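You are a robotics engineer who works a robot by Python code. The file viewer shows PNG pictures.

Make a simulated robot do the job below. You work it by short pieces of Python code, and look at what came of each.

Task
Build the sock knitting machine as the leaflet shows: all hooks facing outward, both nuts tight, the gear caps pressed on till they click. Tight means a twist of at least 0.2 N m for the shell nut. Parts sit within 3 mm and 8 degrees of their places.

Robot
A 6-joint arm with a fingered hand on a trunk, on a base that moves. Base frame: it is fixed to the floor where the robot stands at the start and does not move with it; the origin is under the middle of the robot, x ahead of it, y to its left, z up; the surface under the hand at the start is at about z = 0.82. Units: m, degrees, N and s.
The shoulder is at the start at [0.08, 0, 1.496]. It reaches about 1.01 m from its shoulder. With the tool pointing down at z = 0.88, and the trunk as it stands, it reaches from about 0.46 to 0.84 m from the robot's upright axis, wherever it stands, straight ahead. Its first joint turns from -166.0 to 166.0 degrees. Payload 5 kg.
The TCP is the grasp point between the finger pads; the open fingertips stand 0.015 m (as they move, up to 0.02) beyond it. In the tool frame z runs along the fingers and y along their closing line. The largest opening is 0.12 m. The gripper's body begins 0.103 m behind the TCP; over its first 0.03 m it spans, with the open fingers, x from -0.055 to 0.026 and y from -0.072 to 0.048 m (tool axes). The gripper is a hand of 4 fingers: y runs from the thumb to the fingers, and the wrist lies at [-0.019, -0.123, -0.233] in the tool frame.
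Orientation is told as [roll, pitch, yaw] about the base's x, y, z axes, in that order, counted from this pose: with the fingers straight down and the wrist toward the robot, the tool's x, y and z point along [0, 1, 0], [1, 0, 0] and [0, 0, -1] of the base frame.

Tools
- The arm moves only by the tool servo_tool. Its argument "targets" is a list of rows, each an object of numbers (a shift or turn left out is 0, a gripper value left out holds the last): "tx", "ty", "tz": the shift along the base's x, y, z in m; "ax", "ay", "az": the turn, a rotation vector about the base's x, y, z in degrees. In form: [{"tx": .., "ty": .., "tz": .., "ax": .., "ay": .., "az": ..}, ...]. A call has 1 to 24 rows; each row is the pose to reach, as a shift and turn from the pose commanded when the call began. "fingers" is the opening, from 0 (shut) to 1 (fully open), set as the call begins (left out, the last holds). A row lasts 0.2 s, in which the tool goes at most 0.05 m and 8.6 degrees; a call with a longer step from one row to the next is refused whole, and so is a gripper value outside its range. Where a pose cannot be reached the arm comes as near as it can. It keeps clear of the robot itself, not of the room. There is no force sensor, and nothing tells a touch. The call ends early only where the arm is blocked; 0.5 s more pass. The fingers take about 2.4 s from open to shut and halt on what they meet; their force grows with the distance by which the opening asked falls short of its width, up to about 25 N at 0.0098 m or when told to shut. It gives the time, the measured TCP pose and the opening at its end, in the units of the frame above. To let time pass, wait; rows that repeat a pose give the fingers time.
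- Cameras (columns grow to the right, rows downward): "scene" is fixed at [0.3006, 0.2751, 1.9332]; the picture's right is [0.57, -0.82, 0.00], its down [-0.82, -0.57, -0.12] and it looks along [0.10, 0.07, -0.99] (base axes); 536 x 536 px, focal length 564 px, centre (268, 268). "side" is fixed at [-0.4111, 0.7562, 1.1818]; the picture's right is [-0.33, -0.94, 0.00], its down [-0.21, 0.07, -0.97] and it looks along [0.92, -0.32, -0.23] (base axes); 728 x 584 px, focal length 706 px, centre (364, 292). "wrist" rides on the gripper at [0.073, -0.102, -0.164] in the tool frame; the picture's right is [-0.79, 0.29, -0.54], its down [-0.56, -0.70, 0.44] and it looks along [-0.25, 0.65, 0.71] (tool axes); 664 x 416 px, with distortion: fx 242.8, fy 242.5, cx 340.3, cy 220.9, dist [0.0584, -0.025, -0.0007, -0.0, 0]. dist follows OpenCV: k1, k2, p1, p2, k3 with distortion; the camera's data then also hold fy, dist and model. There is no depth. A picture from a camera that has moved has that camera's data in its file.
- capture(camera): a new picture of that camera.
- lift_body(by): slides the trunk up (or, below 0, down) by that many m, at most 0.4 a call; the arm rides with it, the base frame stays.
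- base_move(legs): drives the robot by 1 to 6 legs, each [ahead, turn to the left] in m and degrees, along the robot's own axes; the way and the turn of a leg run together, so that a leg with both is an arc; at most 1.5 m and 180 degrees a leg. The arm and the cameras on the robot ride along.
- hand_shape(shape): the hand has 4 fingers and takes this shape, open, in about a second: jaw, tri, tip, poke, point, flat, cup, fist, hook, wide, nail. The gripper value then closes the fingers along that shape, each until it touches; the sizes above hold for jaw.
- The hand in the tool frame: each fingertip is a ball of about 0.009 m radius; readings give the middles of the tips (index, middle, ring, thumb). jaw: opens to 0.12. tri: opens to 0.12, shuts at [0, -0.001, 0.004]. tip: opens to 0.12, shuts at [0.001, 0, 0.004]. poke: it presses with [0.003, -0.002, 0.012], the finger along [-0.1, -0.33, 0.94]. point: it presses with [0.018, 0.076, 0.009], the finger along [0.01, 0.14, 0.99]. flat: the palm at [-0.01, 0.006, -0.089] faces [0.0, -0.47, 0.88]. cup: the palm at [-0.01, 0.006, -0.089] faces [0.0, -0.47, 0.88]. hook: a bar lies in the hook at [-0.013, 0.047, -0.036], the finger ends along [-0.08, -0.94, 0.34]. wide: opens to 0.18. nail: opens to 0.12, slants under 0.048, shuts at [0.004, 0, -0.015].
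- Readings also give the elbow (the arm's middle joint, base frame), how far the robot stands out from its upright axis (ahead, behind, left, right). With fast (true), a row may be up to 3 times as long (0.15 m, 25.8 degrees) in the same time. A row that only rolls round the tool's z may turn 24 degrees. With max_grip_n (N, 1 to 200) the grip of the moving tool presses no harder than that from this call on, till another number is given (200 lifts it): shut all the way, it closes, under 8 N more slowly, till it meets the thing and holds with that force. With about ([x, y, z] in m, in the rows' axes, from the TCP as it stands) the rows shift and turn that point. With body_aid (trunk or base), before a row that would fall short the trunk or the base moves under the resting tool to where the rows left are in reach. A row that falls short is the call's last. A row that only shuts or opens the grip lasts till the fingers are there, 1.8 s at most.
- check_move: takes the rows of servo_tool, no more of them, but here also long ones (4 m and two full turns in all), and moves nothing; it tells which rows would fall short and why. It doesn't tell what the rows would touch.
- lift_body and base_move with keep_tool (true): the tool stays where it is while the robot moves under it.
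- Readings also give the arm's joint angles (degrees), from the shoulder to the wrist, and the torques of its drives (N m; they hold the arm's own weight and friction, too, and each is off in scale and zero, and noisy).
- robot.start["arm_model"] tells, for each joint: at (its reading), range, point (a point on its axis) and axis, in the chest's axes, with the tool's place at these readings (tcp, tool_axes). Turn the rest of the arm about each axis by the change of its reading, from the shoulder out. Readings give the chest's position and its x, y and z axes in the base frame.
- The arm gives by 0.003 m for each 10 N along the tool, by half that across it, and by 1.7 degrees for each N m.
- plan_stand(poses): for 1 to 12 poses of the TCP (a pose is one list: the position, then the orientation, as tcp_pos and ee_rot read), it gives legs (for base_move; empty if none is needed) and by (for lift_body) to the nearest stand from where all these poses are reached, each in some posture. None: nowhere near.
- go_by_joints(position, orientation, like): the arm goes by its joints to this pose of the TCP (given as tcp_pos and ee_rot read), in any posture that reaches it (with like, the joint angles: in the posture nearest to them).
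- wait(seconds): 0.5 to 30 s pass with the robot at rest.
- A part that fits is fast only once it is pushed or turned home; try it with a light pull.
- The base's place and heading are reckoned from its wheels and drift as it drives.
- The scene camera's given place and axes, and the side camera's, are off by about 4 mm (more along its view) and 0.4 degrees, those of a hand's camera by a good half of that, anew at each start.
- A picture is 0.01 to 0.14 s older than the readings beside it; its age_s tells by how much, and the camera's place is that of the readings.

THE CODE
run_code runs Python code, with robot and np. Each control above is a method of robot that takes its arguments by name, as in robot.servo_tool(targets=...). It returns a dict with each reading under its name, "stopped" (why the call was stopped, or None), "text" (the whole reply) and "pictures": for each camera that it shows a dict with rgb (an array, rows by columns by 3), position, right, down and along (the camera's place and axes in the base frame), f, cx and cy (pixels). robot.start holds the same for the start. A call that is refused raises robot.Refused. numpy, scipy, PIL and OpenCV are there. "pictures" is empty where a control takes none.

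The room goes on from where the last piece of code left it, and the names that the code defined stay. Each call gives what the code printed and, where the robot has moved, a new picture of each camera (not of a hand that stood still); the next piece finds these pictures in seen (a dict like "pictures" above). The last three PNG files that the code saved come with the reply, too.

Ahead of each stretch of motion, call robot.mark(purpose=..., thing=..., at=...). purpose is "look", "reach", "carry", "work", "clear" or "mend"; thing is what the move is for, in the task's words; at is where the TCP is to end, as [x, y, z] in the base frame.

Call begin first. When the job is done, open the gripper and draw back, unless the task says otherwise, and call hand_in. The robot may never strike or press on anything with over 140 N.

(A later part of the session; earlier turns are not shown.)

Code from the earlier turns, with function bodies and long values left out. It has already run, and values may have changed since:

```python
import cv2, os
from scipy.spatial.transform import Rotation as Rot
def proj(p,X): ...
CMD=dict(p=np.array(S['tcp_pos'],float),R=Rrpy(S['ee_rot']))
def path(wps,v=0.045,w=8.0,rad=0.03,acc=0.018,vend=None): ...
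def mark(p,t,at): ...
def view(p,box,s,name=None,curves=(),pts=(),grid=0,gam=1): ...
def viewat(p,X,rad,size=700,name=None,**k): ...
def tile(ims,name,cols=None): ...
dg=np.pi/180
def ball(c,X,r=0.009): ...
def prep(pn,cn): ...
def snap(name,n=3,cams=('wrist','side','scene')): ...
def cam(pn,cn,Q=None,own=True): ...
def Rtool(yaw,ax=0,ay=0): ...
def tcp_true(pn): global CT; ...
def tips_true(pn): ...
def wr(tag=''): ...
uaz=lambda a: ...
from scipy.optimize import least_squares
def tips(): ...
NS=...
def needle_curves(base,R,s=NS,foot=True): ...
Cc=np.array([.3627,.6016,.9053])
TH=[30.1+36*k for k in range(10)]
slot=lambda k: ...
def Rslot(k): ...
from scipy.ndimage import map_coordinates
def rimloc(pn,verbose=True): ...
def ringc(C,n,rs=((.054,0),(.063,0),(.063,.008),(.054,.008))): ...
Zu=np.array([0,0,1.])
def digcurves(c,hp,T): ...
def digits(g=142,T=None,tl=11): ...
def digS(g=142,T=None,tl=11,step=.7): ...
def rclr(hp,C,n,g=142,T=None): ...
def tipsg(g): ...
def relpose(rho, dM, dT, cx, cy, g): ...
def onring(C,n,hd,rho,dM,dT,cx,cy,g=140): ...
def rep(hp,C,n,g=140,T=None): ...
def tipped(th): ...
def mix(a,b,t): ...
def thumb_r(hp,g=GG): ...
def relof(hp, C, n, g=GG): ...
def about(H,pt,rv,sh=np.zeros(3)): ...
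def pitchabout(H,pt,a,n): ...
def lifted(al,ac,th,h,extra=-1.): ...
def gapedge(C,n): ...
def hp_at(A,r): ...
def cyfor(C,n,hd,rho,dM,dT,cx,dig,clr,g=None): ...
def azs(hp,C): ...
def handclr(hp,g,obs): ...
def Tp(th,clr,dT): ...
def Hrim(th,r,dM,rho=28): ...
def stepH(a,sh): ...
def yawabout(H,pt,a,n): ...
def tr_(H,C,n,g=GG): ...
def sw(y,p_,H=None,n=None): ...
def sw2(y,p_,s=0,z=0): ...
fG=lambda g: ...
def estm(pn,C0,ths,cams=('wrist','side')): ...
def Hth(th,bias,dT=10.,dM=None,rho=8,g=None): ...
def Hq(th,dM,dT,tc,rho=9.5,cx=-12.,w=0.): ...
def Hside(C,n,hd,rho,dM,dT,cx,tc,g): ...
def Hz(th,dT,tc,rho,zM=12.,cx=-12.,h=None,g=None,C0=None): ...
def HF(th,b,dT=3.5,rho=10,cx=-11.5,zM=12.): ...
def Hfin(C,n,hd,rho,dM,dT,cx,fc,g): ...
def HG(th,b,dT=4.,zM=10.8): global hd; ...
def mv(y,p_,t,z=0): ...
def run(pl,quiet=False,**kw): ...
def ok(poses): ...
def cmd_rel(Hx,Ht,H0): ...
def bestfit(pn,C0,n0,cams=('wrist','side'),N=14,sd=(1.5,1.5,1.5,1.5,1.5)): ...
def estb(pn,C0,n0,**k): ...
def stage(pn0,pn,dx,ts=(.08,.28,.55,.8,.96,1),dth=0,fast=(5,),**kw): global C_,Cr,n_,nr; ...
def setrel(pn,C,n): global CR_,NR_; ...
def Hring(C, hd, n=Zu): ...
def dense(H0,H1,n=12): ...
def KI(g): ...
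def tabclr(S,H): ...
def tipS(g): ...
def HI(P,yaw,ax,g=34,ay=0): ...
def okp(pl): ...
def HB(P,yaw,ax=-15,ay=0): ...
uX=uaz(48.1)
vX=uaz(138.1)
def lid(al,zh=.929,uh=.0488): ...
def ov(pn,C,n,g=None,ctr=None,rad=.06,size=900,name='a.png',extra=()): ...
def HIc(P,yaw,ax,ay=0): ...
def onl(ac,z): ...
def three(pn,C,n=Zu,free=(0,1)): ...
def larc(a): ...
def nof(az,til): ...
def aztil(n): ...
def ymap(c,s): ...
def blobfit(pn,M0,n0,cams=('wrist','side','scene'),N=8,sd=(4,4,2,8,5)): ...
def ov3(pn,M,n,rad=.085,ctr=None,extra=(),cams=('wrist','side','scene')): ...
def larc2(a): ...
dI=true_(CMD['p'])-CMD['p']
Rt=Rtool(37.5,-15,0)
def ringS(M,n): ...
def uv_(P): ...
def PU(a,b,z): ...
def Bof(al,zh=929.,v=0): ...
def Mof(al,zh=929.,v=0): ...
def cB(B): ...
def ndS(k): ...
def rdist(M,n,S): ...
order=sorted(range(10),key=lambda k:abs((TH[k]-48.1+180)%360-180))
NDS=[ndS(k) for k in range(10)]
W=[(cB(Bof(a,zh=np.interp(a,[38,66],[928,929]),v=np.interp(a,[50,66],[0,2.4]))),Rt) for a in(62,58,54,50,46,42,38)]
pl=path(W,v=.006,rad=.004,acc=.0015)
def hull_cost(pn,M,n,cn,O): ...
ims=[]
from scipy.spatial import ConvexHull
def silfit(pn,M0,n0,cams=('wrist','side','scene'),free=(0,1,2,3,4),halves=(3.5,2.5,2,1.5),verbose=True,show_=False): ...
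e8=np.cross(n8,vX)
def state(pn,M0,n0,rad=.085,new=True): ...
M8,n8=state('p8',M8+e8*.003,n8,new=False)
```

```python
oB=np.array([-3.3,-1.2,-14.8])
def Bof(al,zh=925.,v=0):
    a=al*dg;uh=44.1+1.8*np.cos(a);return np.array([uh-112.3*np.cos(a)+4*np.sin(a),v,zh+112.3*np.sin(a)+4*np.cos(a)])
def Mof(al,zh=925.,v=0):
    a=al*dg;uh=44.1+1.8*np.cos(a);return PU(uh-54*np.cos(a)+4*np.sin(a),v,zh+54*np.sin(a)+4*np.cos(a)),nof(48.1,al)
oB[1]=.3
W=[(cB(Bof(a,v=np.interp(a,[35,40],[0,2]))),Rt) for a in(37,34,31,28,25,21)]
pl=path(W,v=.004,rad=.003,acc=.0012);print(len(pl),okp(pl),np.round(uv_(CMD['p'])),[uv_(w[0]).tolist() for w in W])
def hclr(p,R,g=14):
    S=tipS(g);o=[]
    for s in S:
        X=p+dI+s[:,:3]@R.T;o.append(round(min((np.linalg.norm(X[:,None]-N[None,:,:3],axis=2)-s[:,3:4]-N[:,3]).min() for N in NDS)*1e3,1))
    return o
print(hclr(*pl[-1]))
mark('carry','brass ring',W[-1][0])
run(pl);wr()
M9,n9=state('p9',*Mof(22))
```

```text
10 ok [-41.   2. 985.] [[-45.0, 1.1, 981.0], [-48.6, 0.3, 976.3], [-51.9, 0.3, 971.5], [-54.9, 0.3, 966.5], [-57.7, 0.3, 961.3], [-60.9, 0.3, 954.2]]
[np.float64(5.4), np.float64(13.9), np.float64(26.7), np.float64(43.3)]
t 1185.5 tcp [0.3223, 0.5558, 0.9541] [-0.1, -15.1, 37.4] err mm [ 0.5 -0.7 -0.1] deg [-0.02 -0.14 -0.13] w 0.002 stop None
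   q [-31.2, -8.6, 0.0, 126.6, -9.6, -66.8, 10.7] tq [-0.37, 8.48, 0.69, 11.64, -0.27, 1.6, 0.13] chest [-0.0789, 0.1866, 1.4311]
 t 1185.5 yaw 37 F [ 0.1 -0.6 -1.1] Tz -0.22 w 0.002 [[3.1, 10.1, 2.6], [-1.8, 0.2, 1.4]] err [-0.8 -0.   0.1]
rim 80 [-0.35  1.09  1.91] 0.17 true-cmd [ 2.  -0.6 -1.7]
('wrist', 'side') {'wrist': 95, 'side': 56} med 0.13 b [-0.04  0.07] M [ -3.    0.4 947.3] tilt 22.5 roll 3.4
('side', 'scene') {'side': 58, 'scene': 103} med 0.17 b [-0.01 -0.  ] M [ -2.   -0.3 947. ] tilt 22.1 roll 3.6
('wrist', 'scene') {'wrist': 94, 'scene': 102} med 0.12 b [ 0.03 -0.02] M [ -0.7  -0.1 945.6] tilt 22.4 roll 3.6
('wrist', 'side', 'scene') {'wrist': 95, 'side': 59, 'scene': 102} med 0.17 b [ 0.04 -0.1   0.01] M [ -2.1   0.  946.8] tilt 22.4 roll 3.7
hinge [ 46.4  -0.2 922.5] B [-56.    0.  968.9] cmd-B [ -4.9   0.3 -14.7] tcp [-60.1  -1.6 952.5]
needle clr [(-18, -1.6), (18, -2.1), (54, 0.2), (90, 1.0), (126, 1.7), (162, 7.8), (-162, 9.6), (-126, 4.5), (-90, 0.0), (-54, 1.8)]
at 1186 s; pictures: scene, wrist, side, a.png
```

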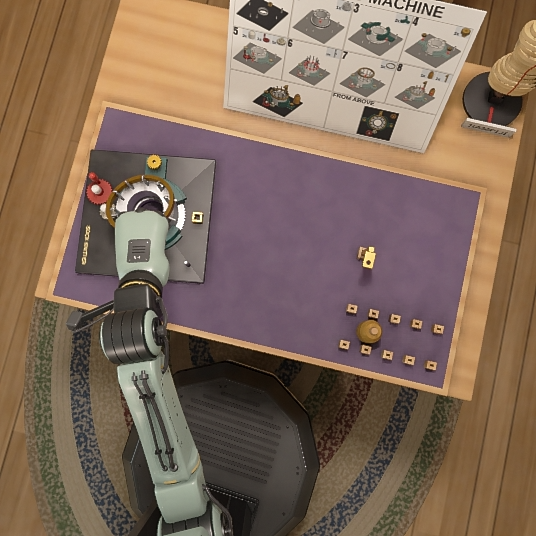

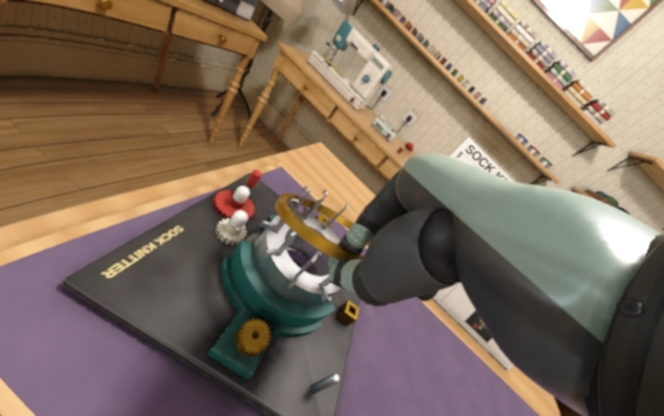

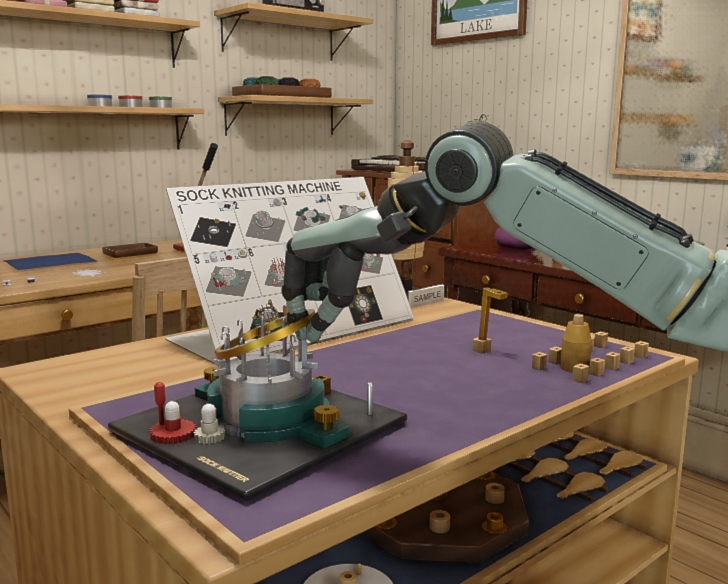

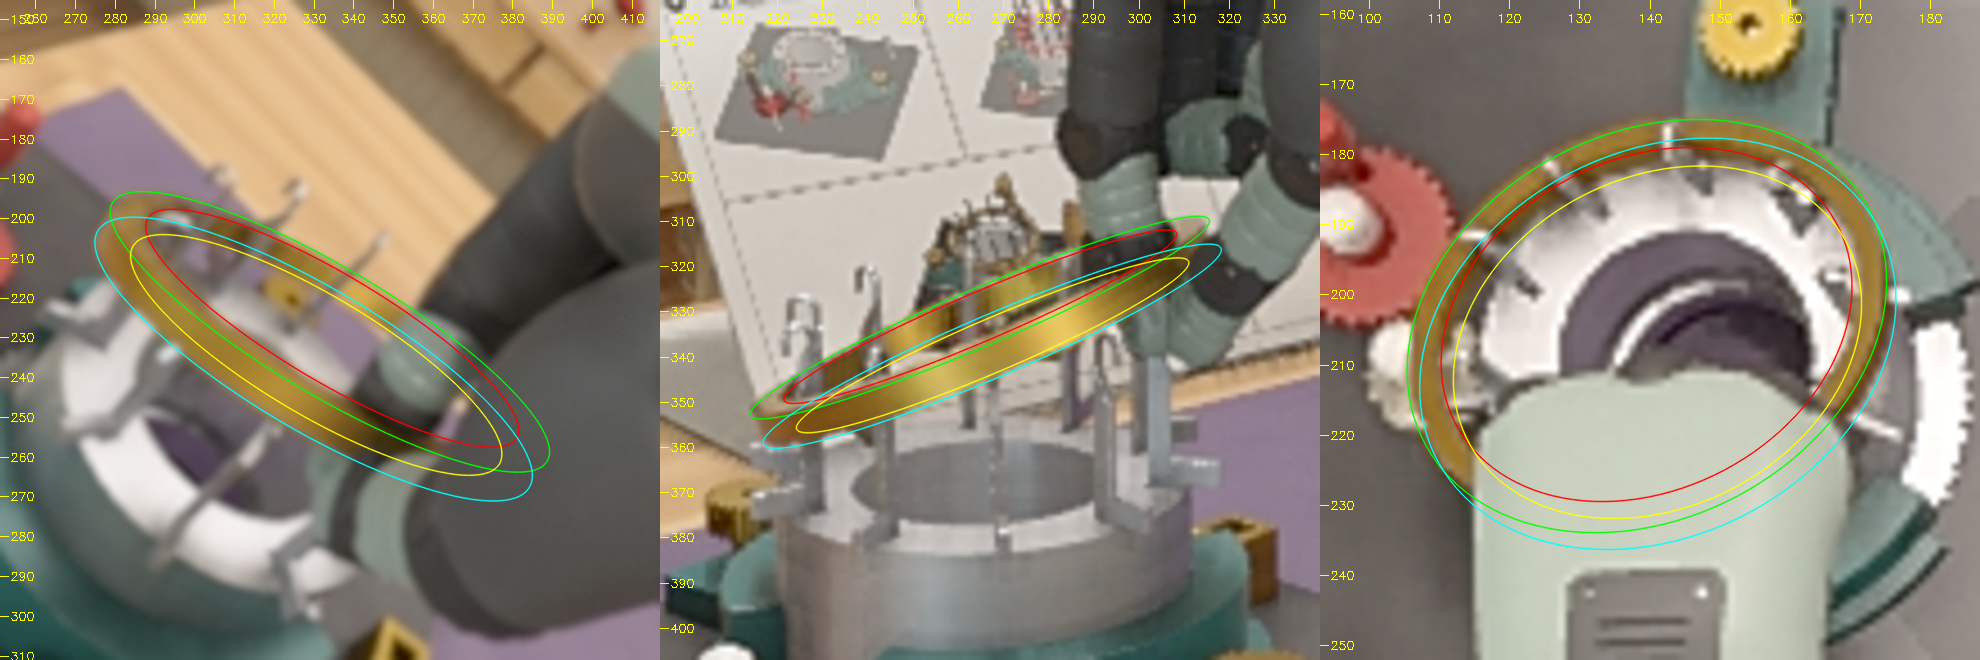

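```python
ims=[]
for pn,g in(('p0',36),('p2',36),('p3',14),('p9',14)):
    H=tcp_true(pn);c=cam(pn,'side');S=tipS(g);cv=[]
    for pt,r_ in(((-12,4,-35),10),((-12,34,-32),10.5),((2.5,g/2+11,-10),9.3),((-12,-4,-56),9)): cv.append(ball(c,H[0]+H[1]@np.array(pt)*1e-3,r_*1e-3))
    T=tips_true(pn);cv.append(ball(c,T[3],.01))
    ims.append(viewat(c,H[0]+Zu*.025,.05,800,gam=.7,grid=10,curves=cv))
tile(ims,'a.png',2)
```

```text
at 1186 s; pictures: a.png
```

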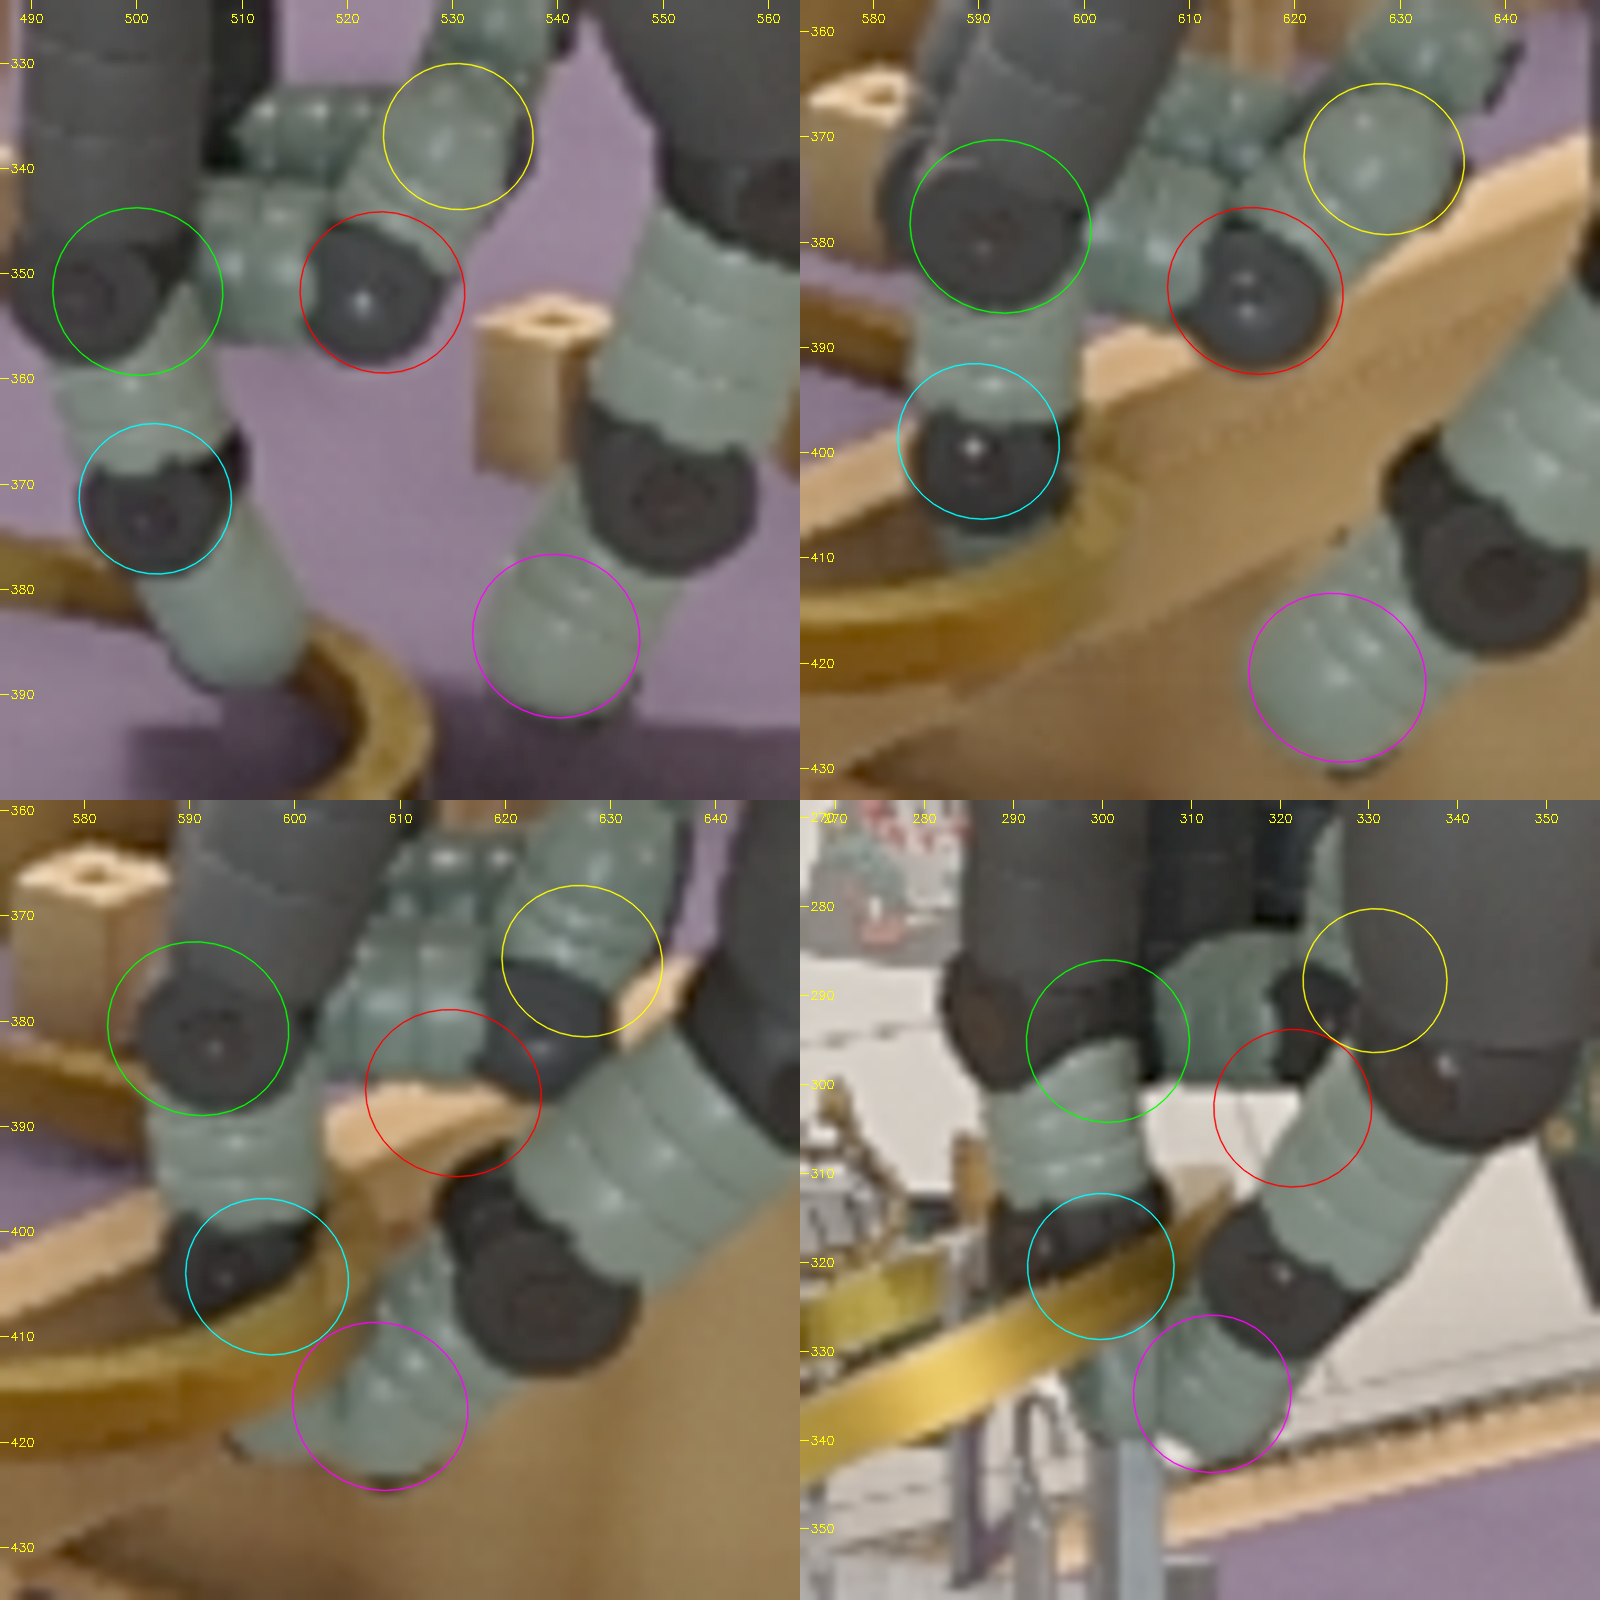

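```python
dI=np.array([.001,-.0012,-.001])
for u_,z_ in((-64,946),(-65.5,938),(-64.5,932),(-62,929.5),(-59.5,929.5)):
    print(u_,z_,[[float(x) for x in hclr(PU(u_,v_,z_),Rt,g)] for v_ in(.3,1.8) for g in(19,32)])
```

```text
-64 946 [[3.1, 18.2, 18.5, 36.0], [1.0, 23.3, 18.5, 36.0], [4.5, 17.4, 18.5, 35.4], [2.4, 22.7, 18.5, 35.4]]
-65.5 938 [[2.2, 21.1, 10.7, 29.6], [0.3, 26.4, 10.7, 29.6], [3.6, 20.5, 10.7, 28.8], [1.8, 25.9, 10.7, 28.8]]
-64.5 932 [[0.9, 20.2, 4.7, 24.5], [0.2, 25.4, 4.7, 24.5], [2.4, 19.6, 4.6, 23.7], [1.7, 24.9, 4.6, 23.7]]
-62 929.5 [[0.6, 18.0, 2.0, 21.0], [0.3, 23.1, 2.0, 21.0], [2.1, 17.3, 1.9, 21.1], [1.8, 22.6, 1.9, 21.1]]
-59.5 929.5 [[0.8, 15.8, 1.4, 19.6], [1.1, 20.8, 1.4, 19.6], [2.3, 15.0, 1.5, 19.7], [2.4, 20.2, 1.5, 19.7]]
at 1186 s; pictures: none, as the robot has not moved
```

```python
R41=Rtool(41.5,-15,0)
W=[(PU(-63.6,.8,947),Rtool(39,-15,0)),(PU(-65.3,1.3,939),R41),(PU(-64.8,1.3,933),R41),(PU(-62.8,1.3,930),R41)]
print([[float(x) for x in hclr(p,R,g)] for p,R in W[1:] for g in(19,32)])
pl=path(W,v=.003,rad=.003,acc=.0012);print(len(pl),okp(pl))
mark('carry','brass ring',W[-1][0])
run(pl);wr()
M10,n10=state('p10',*Mof(13,918))
```

```text
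[[4.1, 20.9, 11.6, 29.0], [2.9, 26.4, 11.6, 29.0], [3.3, 20.4, 5.5, 23.9], [2.7, 25.9, 5.5, 23.9], [2.9, 18.6, 2.5, 20.6], [2.7, 24.0, 2.5, 20.6]]
10 ok
t 1188.6 tcp [0.322, 0.5569, 0.9294] [-0.3, -15.1, 41.6] err mm [ 2.2  1.2 -0.6] deg [-0.15 -0.27  0.02] w 0.0019 stop None
   q [-29.1, -10.1, 0.0, 123.5, -4.7, -61.5, 5.1] tq [-0.11, 8.83, 0.5, 11.45, 0.04, 1.77, 0.17] chest [-0.0792, 0.1864, 1.4311]
 t 1188.6 yaw 42 F [0.5 1.2 0.9] Tz -0.25 w 0.0019 [[3.1, 10.1, 2.6], [-2.8, 0.4, 0.5]] err [-0.6  2.2  1.2]
rim 82 [-0.73  0.59 -2.41] 0.25 true-cmd [ 0.  -1.   1.9]
('wrist', 'side') {'wrist': 95, 'side': 82} med 0.16 b [ 0.11 -0.03] M [  4.5   0.2 929.8] tilt 13.2 roll -0.4
('side', 'scene') {'side': 85, 'scene': 97} med 0.17 b [-0.15  0.06] M [  0.5   0.2 931. ] tilt 13.9 roll -0.0
('wrist', 'scene') {'wrist': 91, 'scene': 94} med 0.12 b [ 0.11 -0.01] M [  0.2   0.7 933.2] tilt 13.5 roll 0.4
('wrist', 'side', 'scene') {'wrist': 95, 'side': 87, 'scene': 96} med 0.19 b [ 0.09  0.18 -0.04] M [  2.1   0.6 931.1] tilt 13.6 roll -0.2
hinge [ 53.7   0.6 914.5] B [-54.5   0.6 944.8] cmd-B [ -8.3   0.7 -14.8] tcp [-63.5   0.6 931.9]
needle clr [(-18, 4.6), (18, 5.0), (54, 5.7), (90, 5.4), (126, 2.1), (162, -2.2), (-162, -2.1), (-126, 2.4), (-90, 4.3), (-54, 4.7)]
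at 1189 s; pictures: scene, wrist, side, a.png
```

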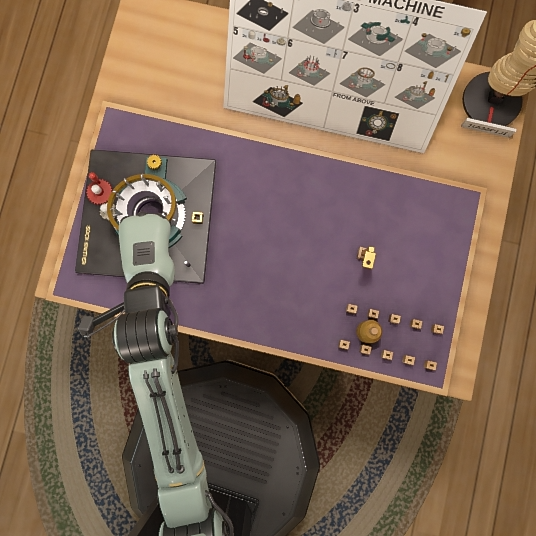

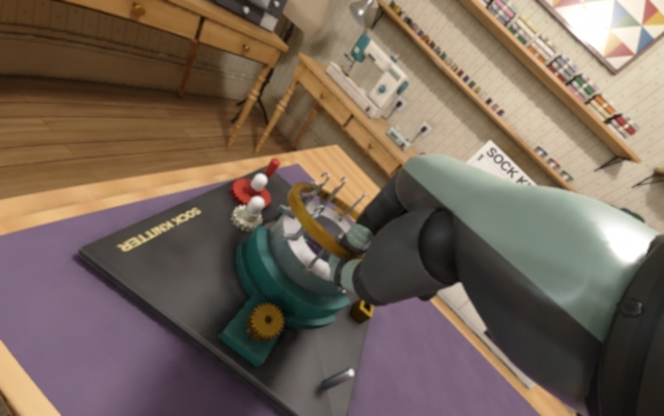

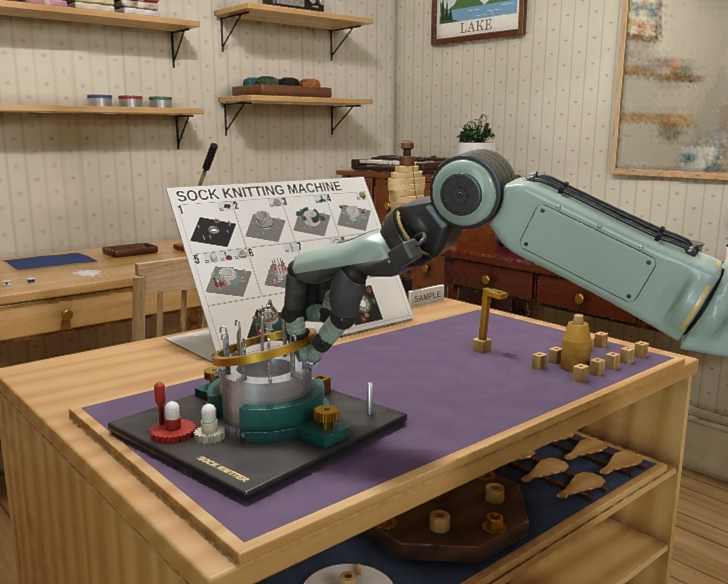

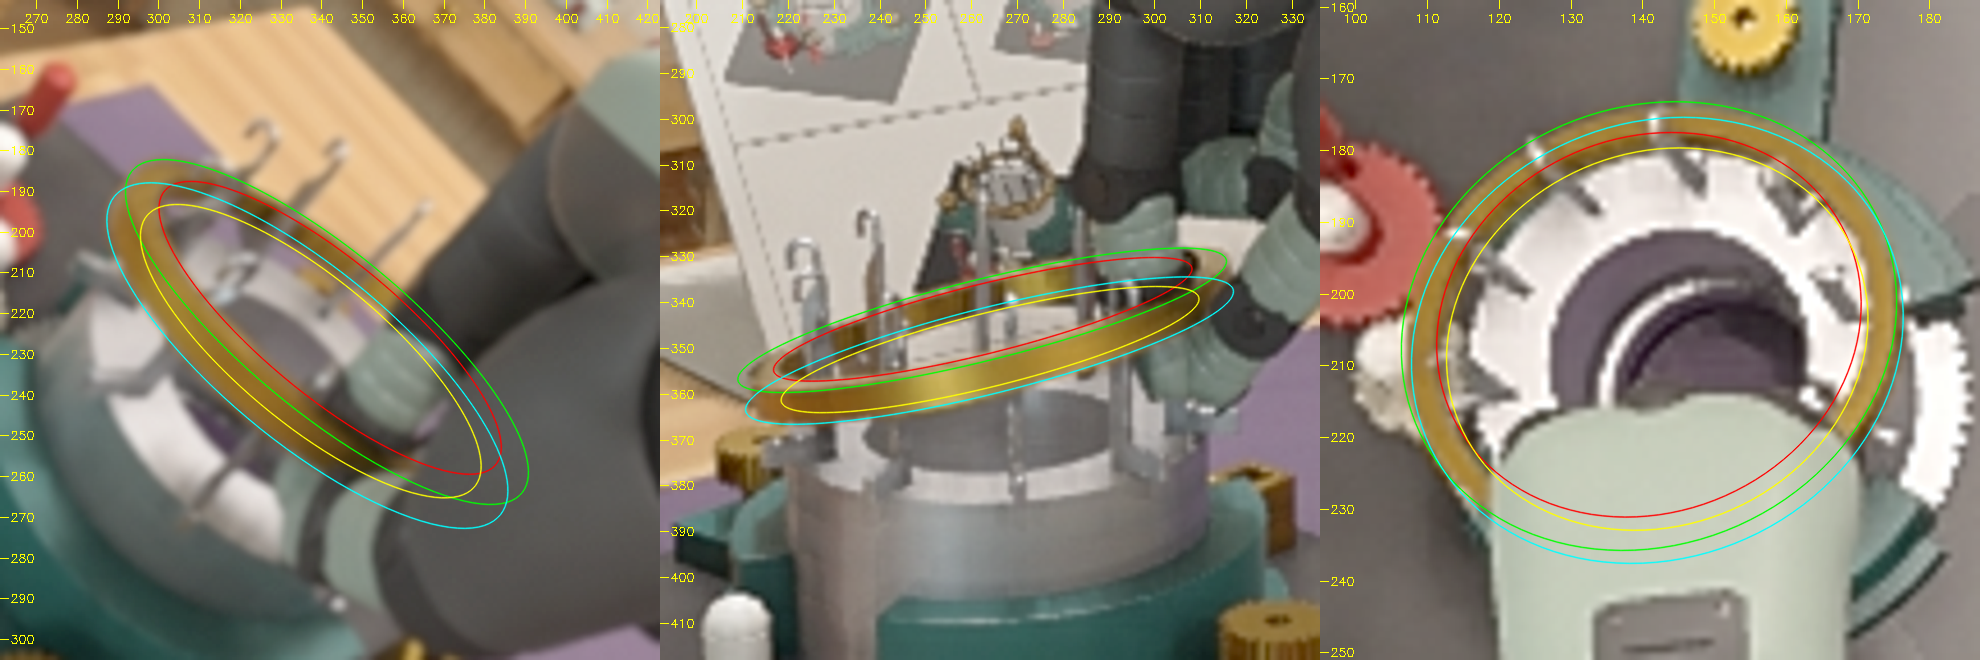

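```python
ims=[]
nc=sum([needle_curves(slot(k)-[0,0,.0433],Rslot(k),{**NS,'zb':.0433})[2:] for k in order[-4:]],[])
for cv in([],nc+ringc(M10+n10*.004,n10)[:1]):
    ims.append(view(cam('p10','side'),(275,305,335,375),13,gam=.6,grid=10,curves=cv));ims.append(view(cam('p10','wrist'),(315,215,385,285),13,gam=.6,grid=10,curves=cv))
tile(ims,'a.png',2)
```

```text
at 1189 s; pictures: a.png
```

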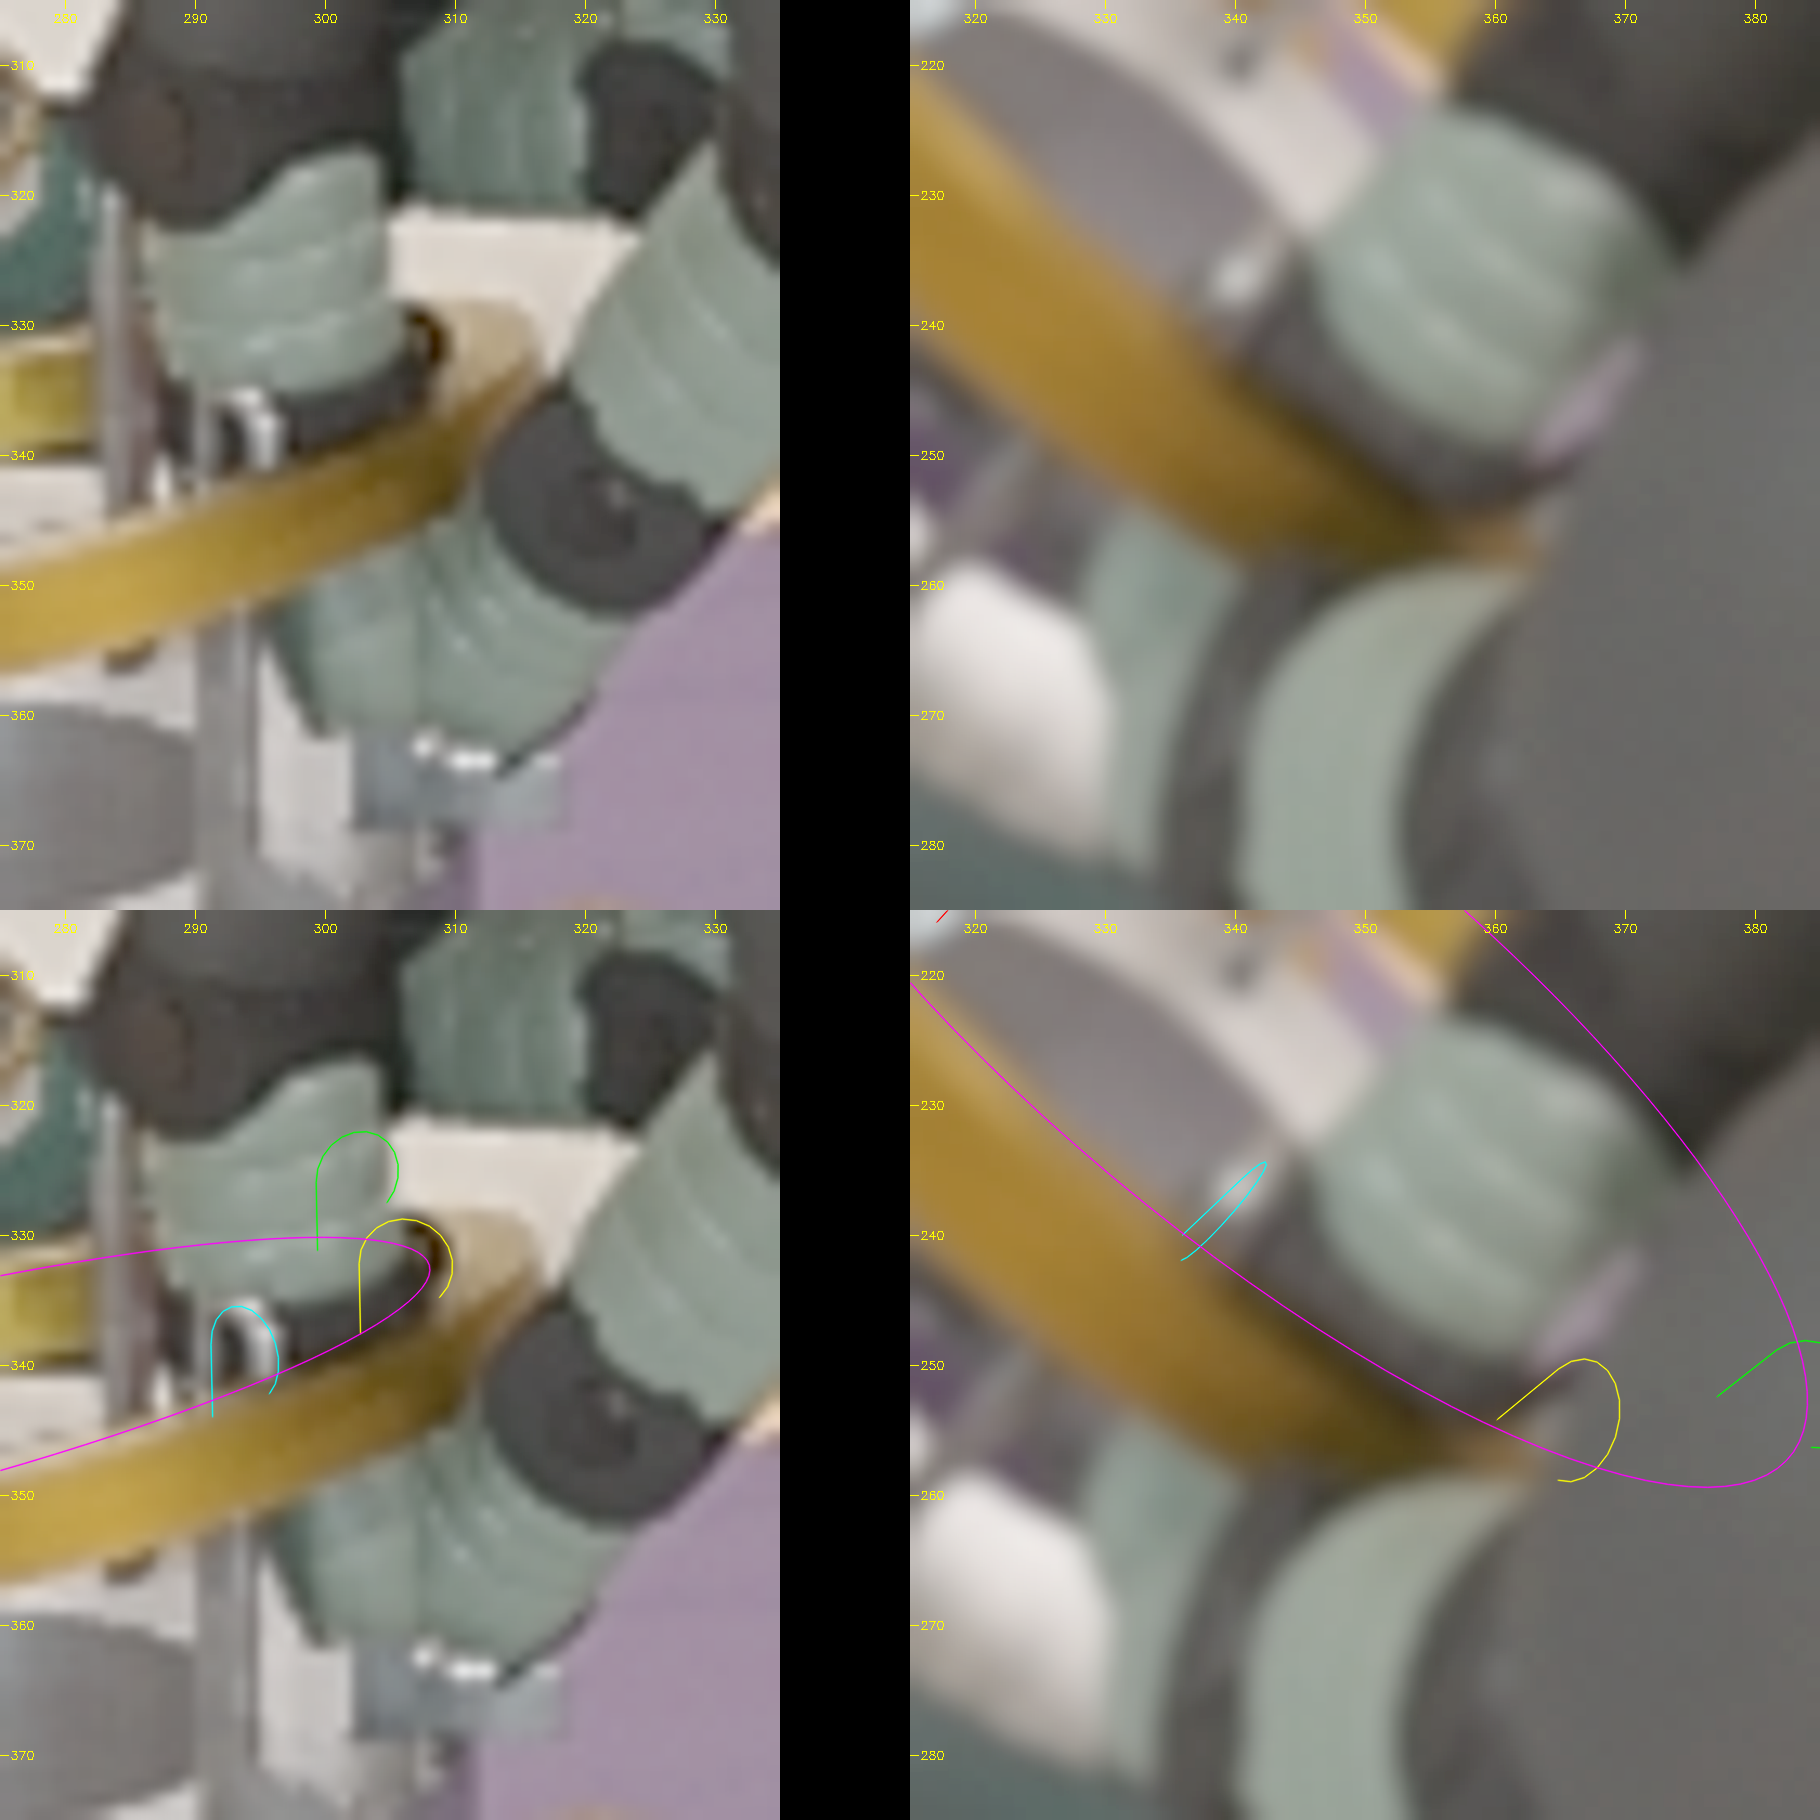

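```python
mark('clear','brass ring',PU(-60.8,1.3,930))
for f,u_ in((.03,-62.3),(.06,-61.5),(.09,-60.8),(.12,-60.8)):
    run([(PU(u_,1.3,930),R41)]*2,fingers=f,quiet=True);tips()
wr()
M11,n11=state('p11',PU(0,0,915.6),Zu+uX*1e-3)
```

```text
t 1189.6 gap 23.4 w 0.0059 [[3.3, 12.8, 4.7], [-1.7, -10.0, 3.9]]
t 1190.5 gap 25.2 w 0.0077 [[1.5, 12.0, 4.5], [0.0, -13.1, 3.0]]
t 1191.2 gap 28.7 w 0.0108 [[2.3, 13.4, 4.5], [0.2, -15.2, 2.6]]
t 1191.8 gap 32.4 w 0.0148 [[2.1, 15.3, 4.7], [-1.2, -16.9, 3.4]]
 t 1191.8 yaw 42 F [ 0.2 -0.   0.1] Tz -0.34 w 0.0148 [[2.1, 15.3, 4.7], [-1.2, -16.9, 3.4]] err [-1.   1.4  1. ]
rim 64 [-0.41 -0.27  1.82] 0.6 true-cmd [ 1.8 -0.4 -1.5]
('wrist', 'side') {'wrist': 99, 'side': 121} med 0.16 b [-0.33 -0.01] M [ -0.1   2.4 917.7] tilt -0.3 roll 0.1
('side', 'scene') {'side': 121, 'scene': 60} med 0.15 b [0.01 0.15] M [  0.2   1.7 917.4] tilt -0.2 roll 0.2
('wrist', 'scene') {'wrist': 100, 'scene': 62} med 0.11 b [-0.33 -0.06] M [  1.7   2.2 916.2] tilt -0.7 roll -0.6
('wrist', 'side', 'scene') {'wrist': 99, 'side': 122, 'scene': 70} med 0.17 b [-0.31 -0.02  0.16] M [  0.    2.3 917.6] tilt -0.3 roll 0.0
hinge [ 54.1   2.3 913.9] B [-58.3   2.3 917.2] cmd-B [-2.5 -1.  12.8] tcp [-59.9  -0.3 928.5]
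needle clr [(-18, 4.2), (18, 5.7), (54, 6.8), (90, 7.3), (126, 6.8), (162, 5.6), (-162, 4.2), (-126, 3.1), (-90, 2.7), (-54, 3.1)]
at 1192 s; pictures: scene, wrist, side, a.png
```

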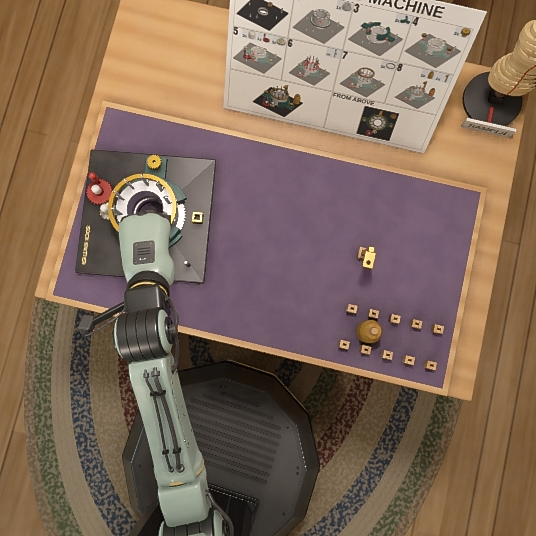

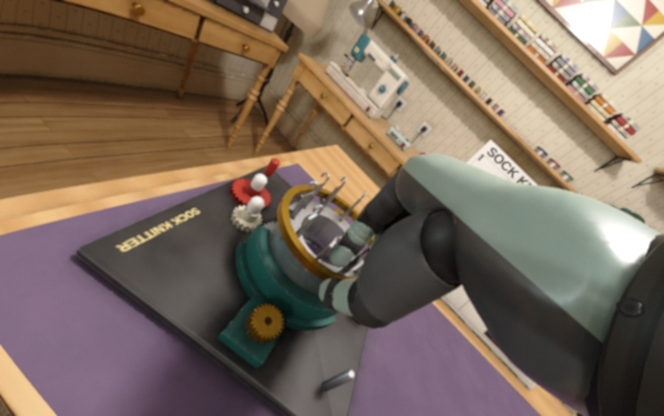

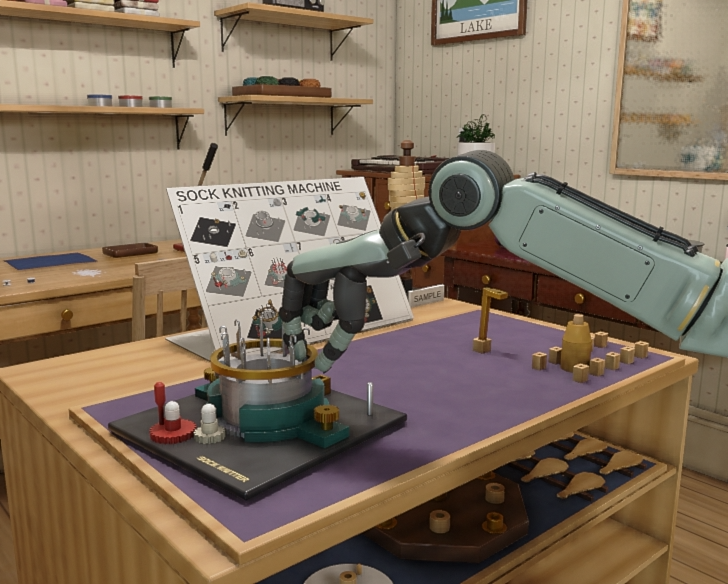

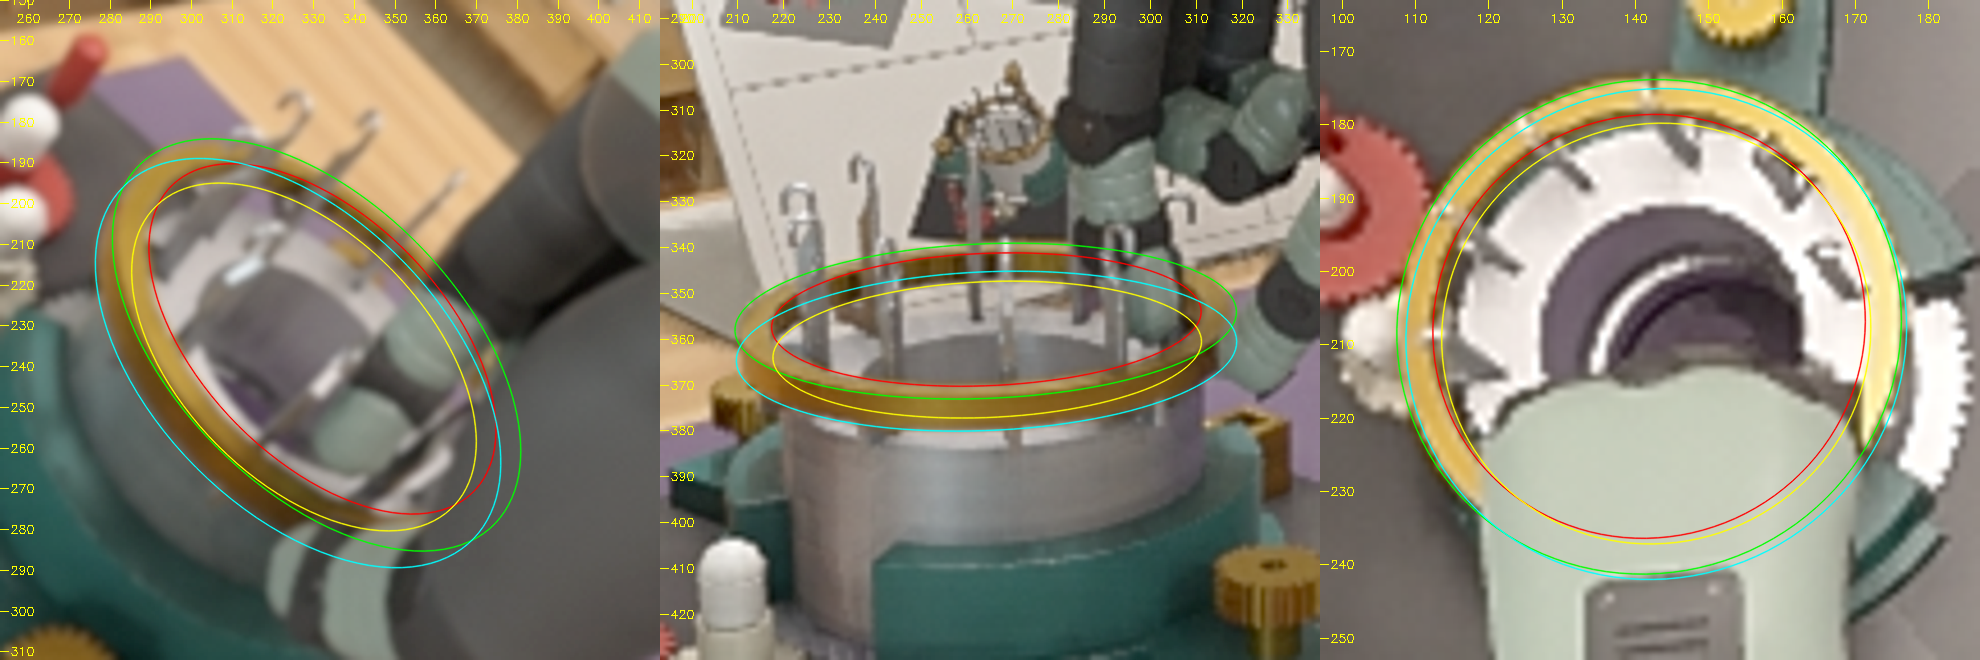

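```python
def circfit(c,ctr,r,angs,half=2.,fixr=False,minc=25,show=None):
    f=c['rgb'].astype(float);P=[];U=[];N=[]
    for a in angs:
        e=uaz(a);t=uaz(a+90);X=ctr+e*r;uv=proj(c,X);tt=proj(c,X+t*1e-3)-uv;tt/=np.linalg.norm(tt);n=np.array([tt[1],-tt[0]]);n*=np.sign(n@(proj(c,X+e*1e-3)-uv))
        s=np.arange(-half,half+.01,.2);Q=uv+s[:,None]*n-.5;I=np.stack([map_coordinates((f[...,ch]/255)**2.2,[Q[:,1],Q[:,0]],order=3) for ch in range(3)],1);I=255*np.clip(I,0,1)**(1/2.2);d=I[-1]-I[0]
        if np.linalg.norm(d)<minc: continue
        g=(I-I[0])@d/(d@d)
        if g.min()<-.15 or g.max()>1.15: continue
        j=np.argmax(g>.5);P.append(a);U.append(uv+(s[j-1]+(.5-g[j-1])/(g[j]-g[j-1])*.2)*n);N.append(n)
    E=np.array([uaz(a) for a in P]);U=np.array(U);N=np.array(N)
    res=lambda x:np.r_[((proj(c,ctr+uX*x[0]*1e-3+vX*x[1]*1e-3+E*(r+x[2]*1e-3))-U)*N).sum(1),x[2]*(10 if fixr else .1)]
    s=least_squares(res,np.zeros(3),loss='soft_l1',f_scale=.25);print(len(P),'du dv dr',np.round(s.x,2),'med %.2f'%np.median(abs(s.fun)));return s.x
c=cam('p11','scene');top=Cc.copy();top[2]=.9214
view(c,(100,165,190,250),11,'a.png',grid=10,curves=[np.array([Cc+uaz(a)*r for a in range(361)]) for r in(.034,)]+[np.array([top+uaz(a)*r for a in range(361)]) for r in(.054,.0626)],pts=[top+uaz(a)*.068 for a in range(0,360,30)]+[top+uaz(0)*.072])
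for fx in(False,True):
    circfit(c,Cc,.034,np.arange(-40,140,3.),fixr=fx);circfit(c,top+vX*.002,.0626,np.arange(-60,160,2.),fixr=fx)
```

```text
13 du dv dr [ 1.39 -0.1  -0.68] med 0.09
70 du dv dr [ 0.62 -0.37  0.41] med 0.14
13 du dv dr [ 0.52  0.01 -0.  ] med 0.09
70 du dv dr [ 1.11 -0.3   0.02] med 0.12
at 1192 s; pictures: a.png
```

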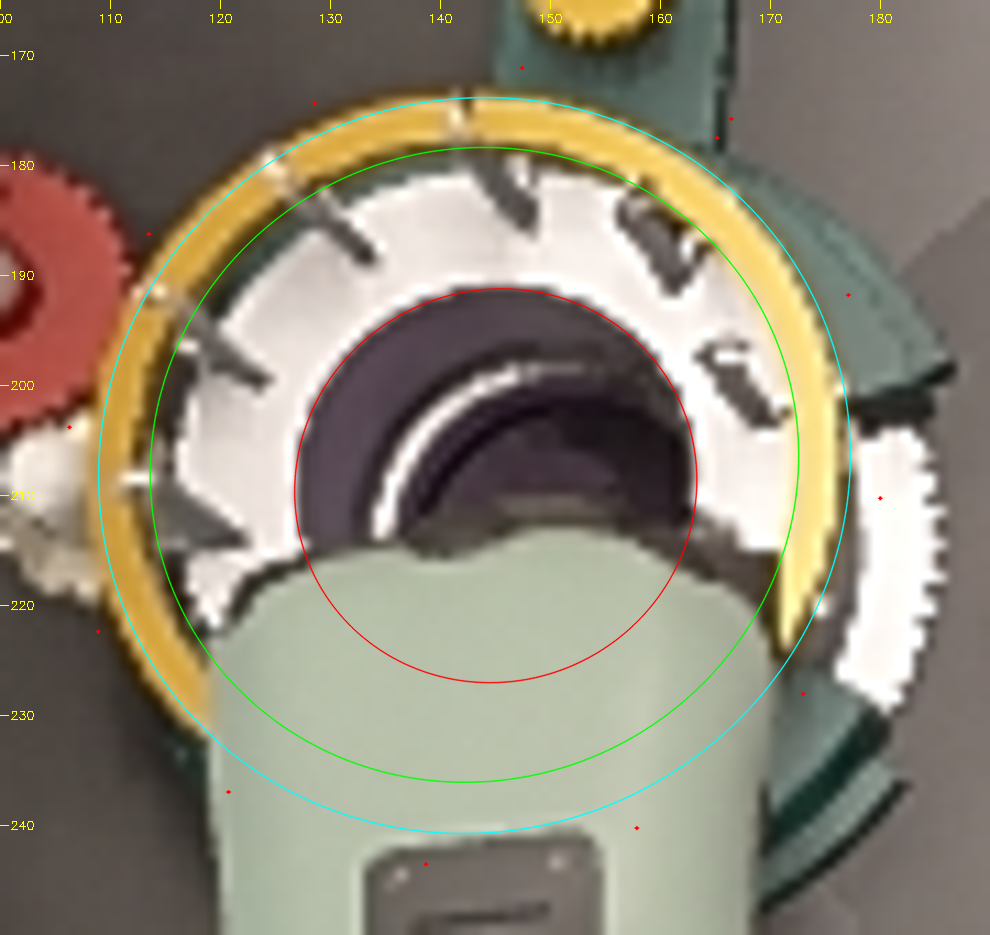

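```python
W=[(PU(-60.8,1.3,945),R41,.005),(PU(-62,1.3,970),R41,.008),(PU(-105,-25,1000),Rtool(35,-8,0))]
pl=path(W,v=.02,rad=.012,acc=.004);print(len(pl),okp(pl),min(min(hclr(p,R,32)) for p,R in pl))
mark('clear','brass ring',W[-1][0])
run(pl)
snap('p12',4);prep('p12','wrist')
c=cam('p12','scene');circfit(c,Cc,.034,np.arange(0,360,3.));circfit(c,top,.0626,np.arange(0,360,2.));circfit(c,top,.054,np.arange(0,360,2.),half=1.6)
c=cam('p12','wrist');circfit(c,Cc,.034,np.arange(0,360,3.),half=3,minc=15);circfit(c,top,.0626,np.arange(0,360,2.),half=3);circfit(c,top,.054,np.arange(0,360,2.),half=3)
cv=[np.array([Cc+uaz(a)*r for a in range(361)]) for r in(.034,.054)]+[np.array([top+uaz(a)*r for a in range(361)]) for r in(.054,.0626)]
tile([viewat(cam('p12',cn),top,.08,950,gam=.8,grid=10,curves=cv) for cn in('wrist','scene')],'a.png')
tile([viewat(cam('p12','side'),top,.085,1400,gam=.8,grid=10)],'b.png')
```

```text
12 ok 2.9
t 1194.7 tcp [0.3118, 0.507, 0.9981] [0.1, -8.2, 35.2] err mm [ 0.6  0.2 -1.9] deg [ 0.2  -0.11  0.21] w 0.0148 stop None
   q [-26.2, -6.6, 0.0, 136.8, -5.9, -85.2, 6.5] tq [-0.63, 9.02, 0.9, 10.01, -0.15, 1.37, 0.21] chest [-0.0791, 0.1864, 1.4311]
31 du dv dr [ 0.84 -0.27 -0.36] med 0.12
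89 du dv dr [0.62 1.65 0.36] med 0.12
83 du dv dr [0.73 0.92 0.5 ] med 0.18
102 du dv dr [-0.2   0.1  -0.47] med 0.18
169 du dv dr [-0.27  1.78  0.05] med 0.11
150 du dv dr [-0.26  1.5   0.65] med 0.22
at 1195 s; pictures: scene, wrist, side, a.png, b.png
```

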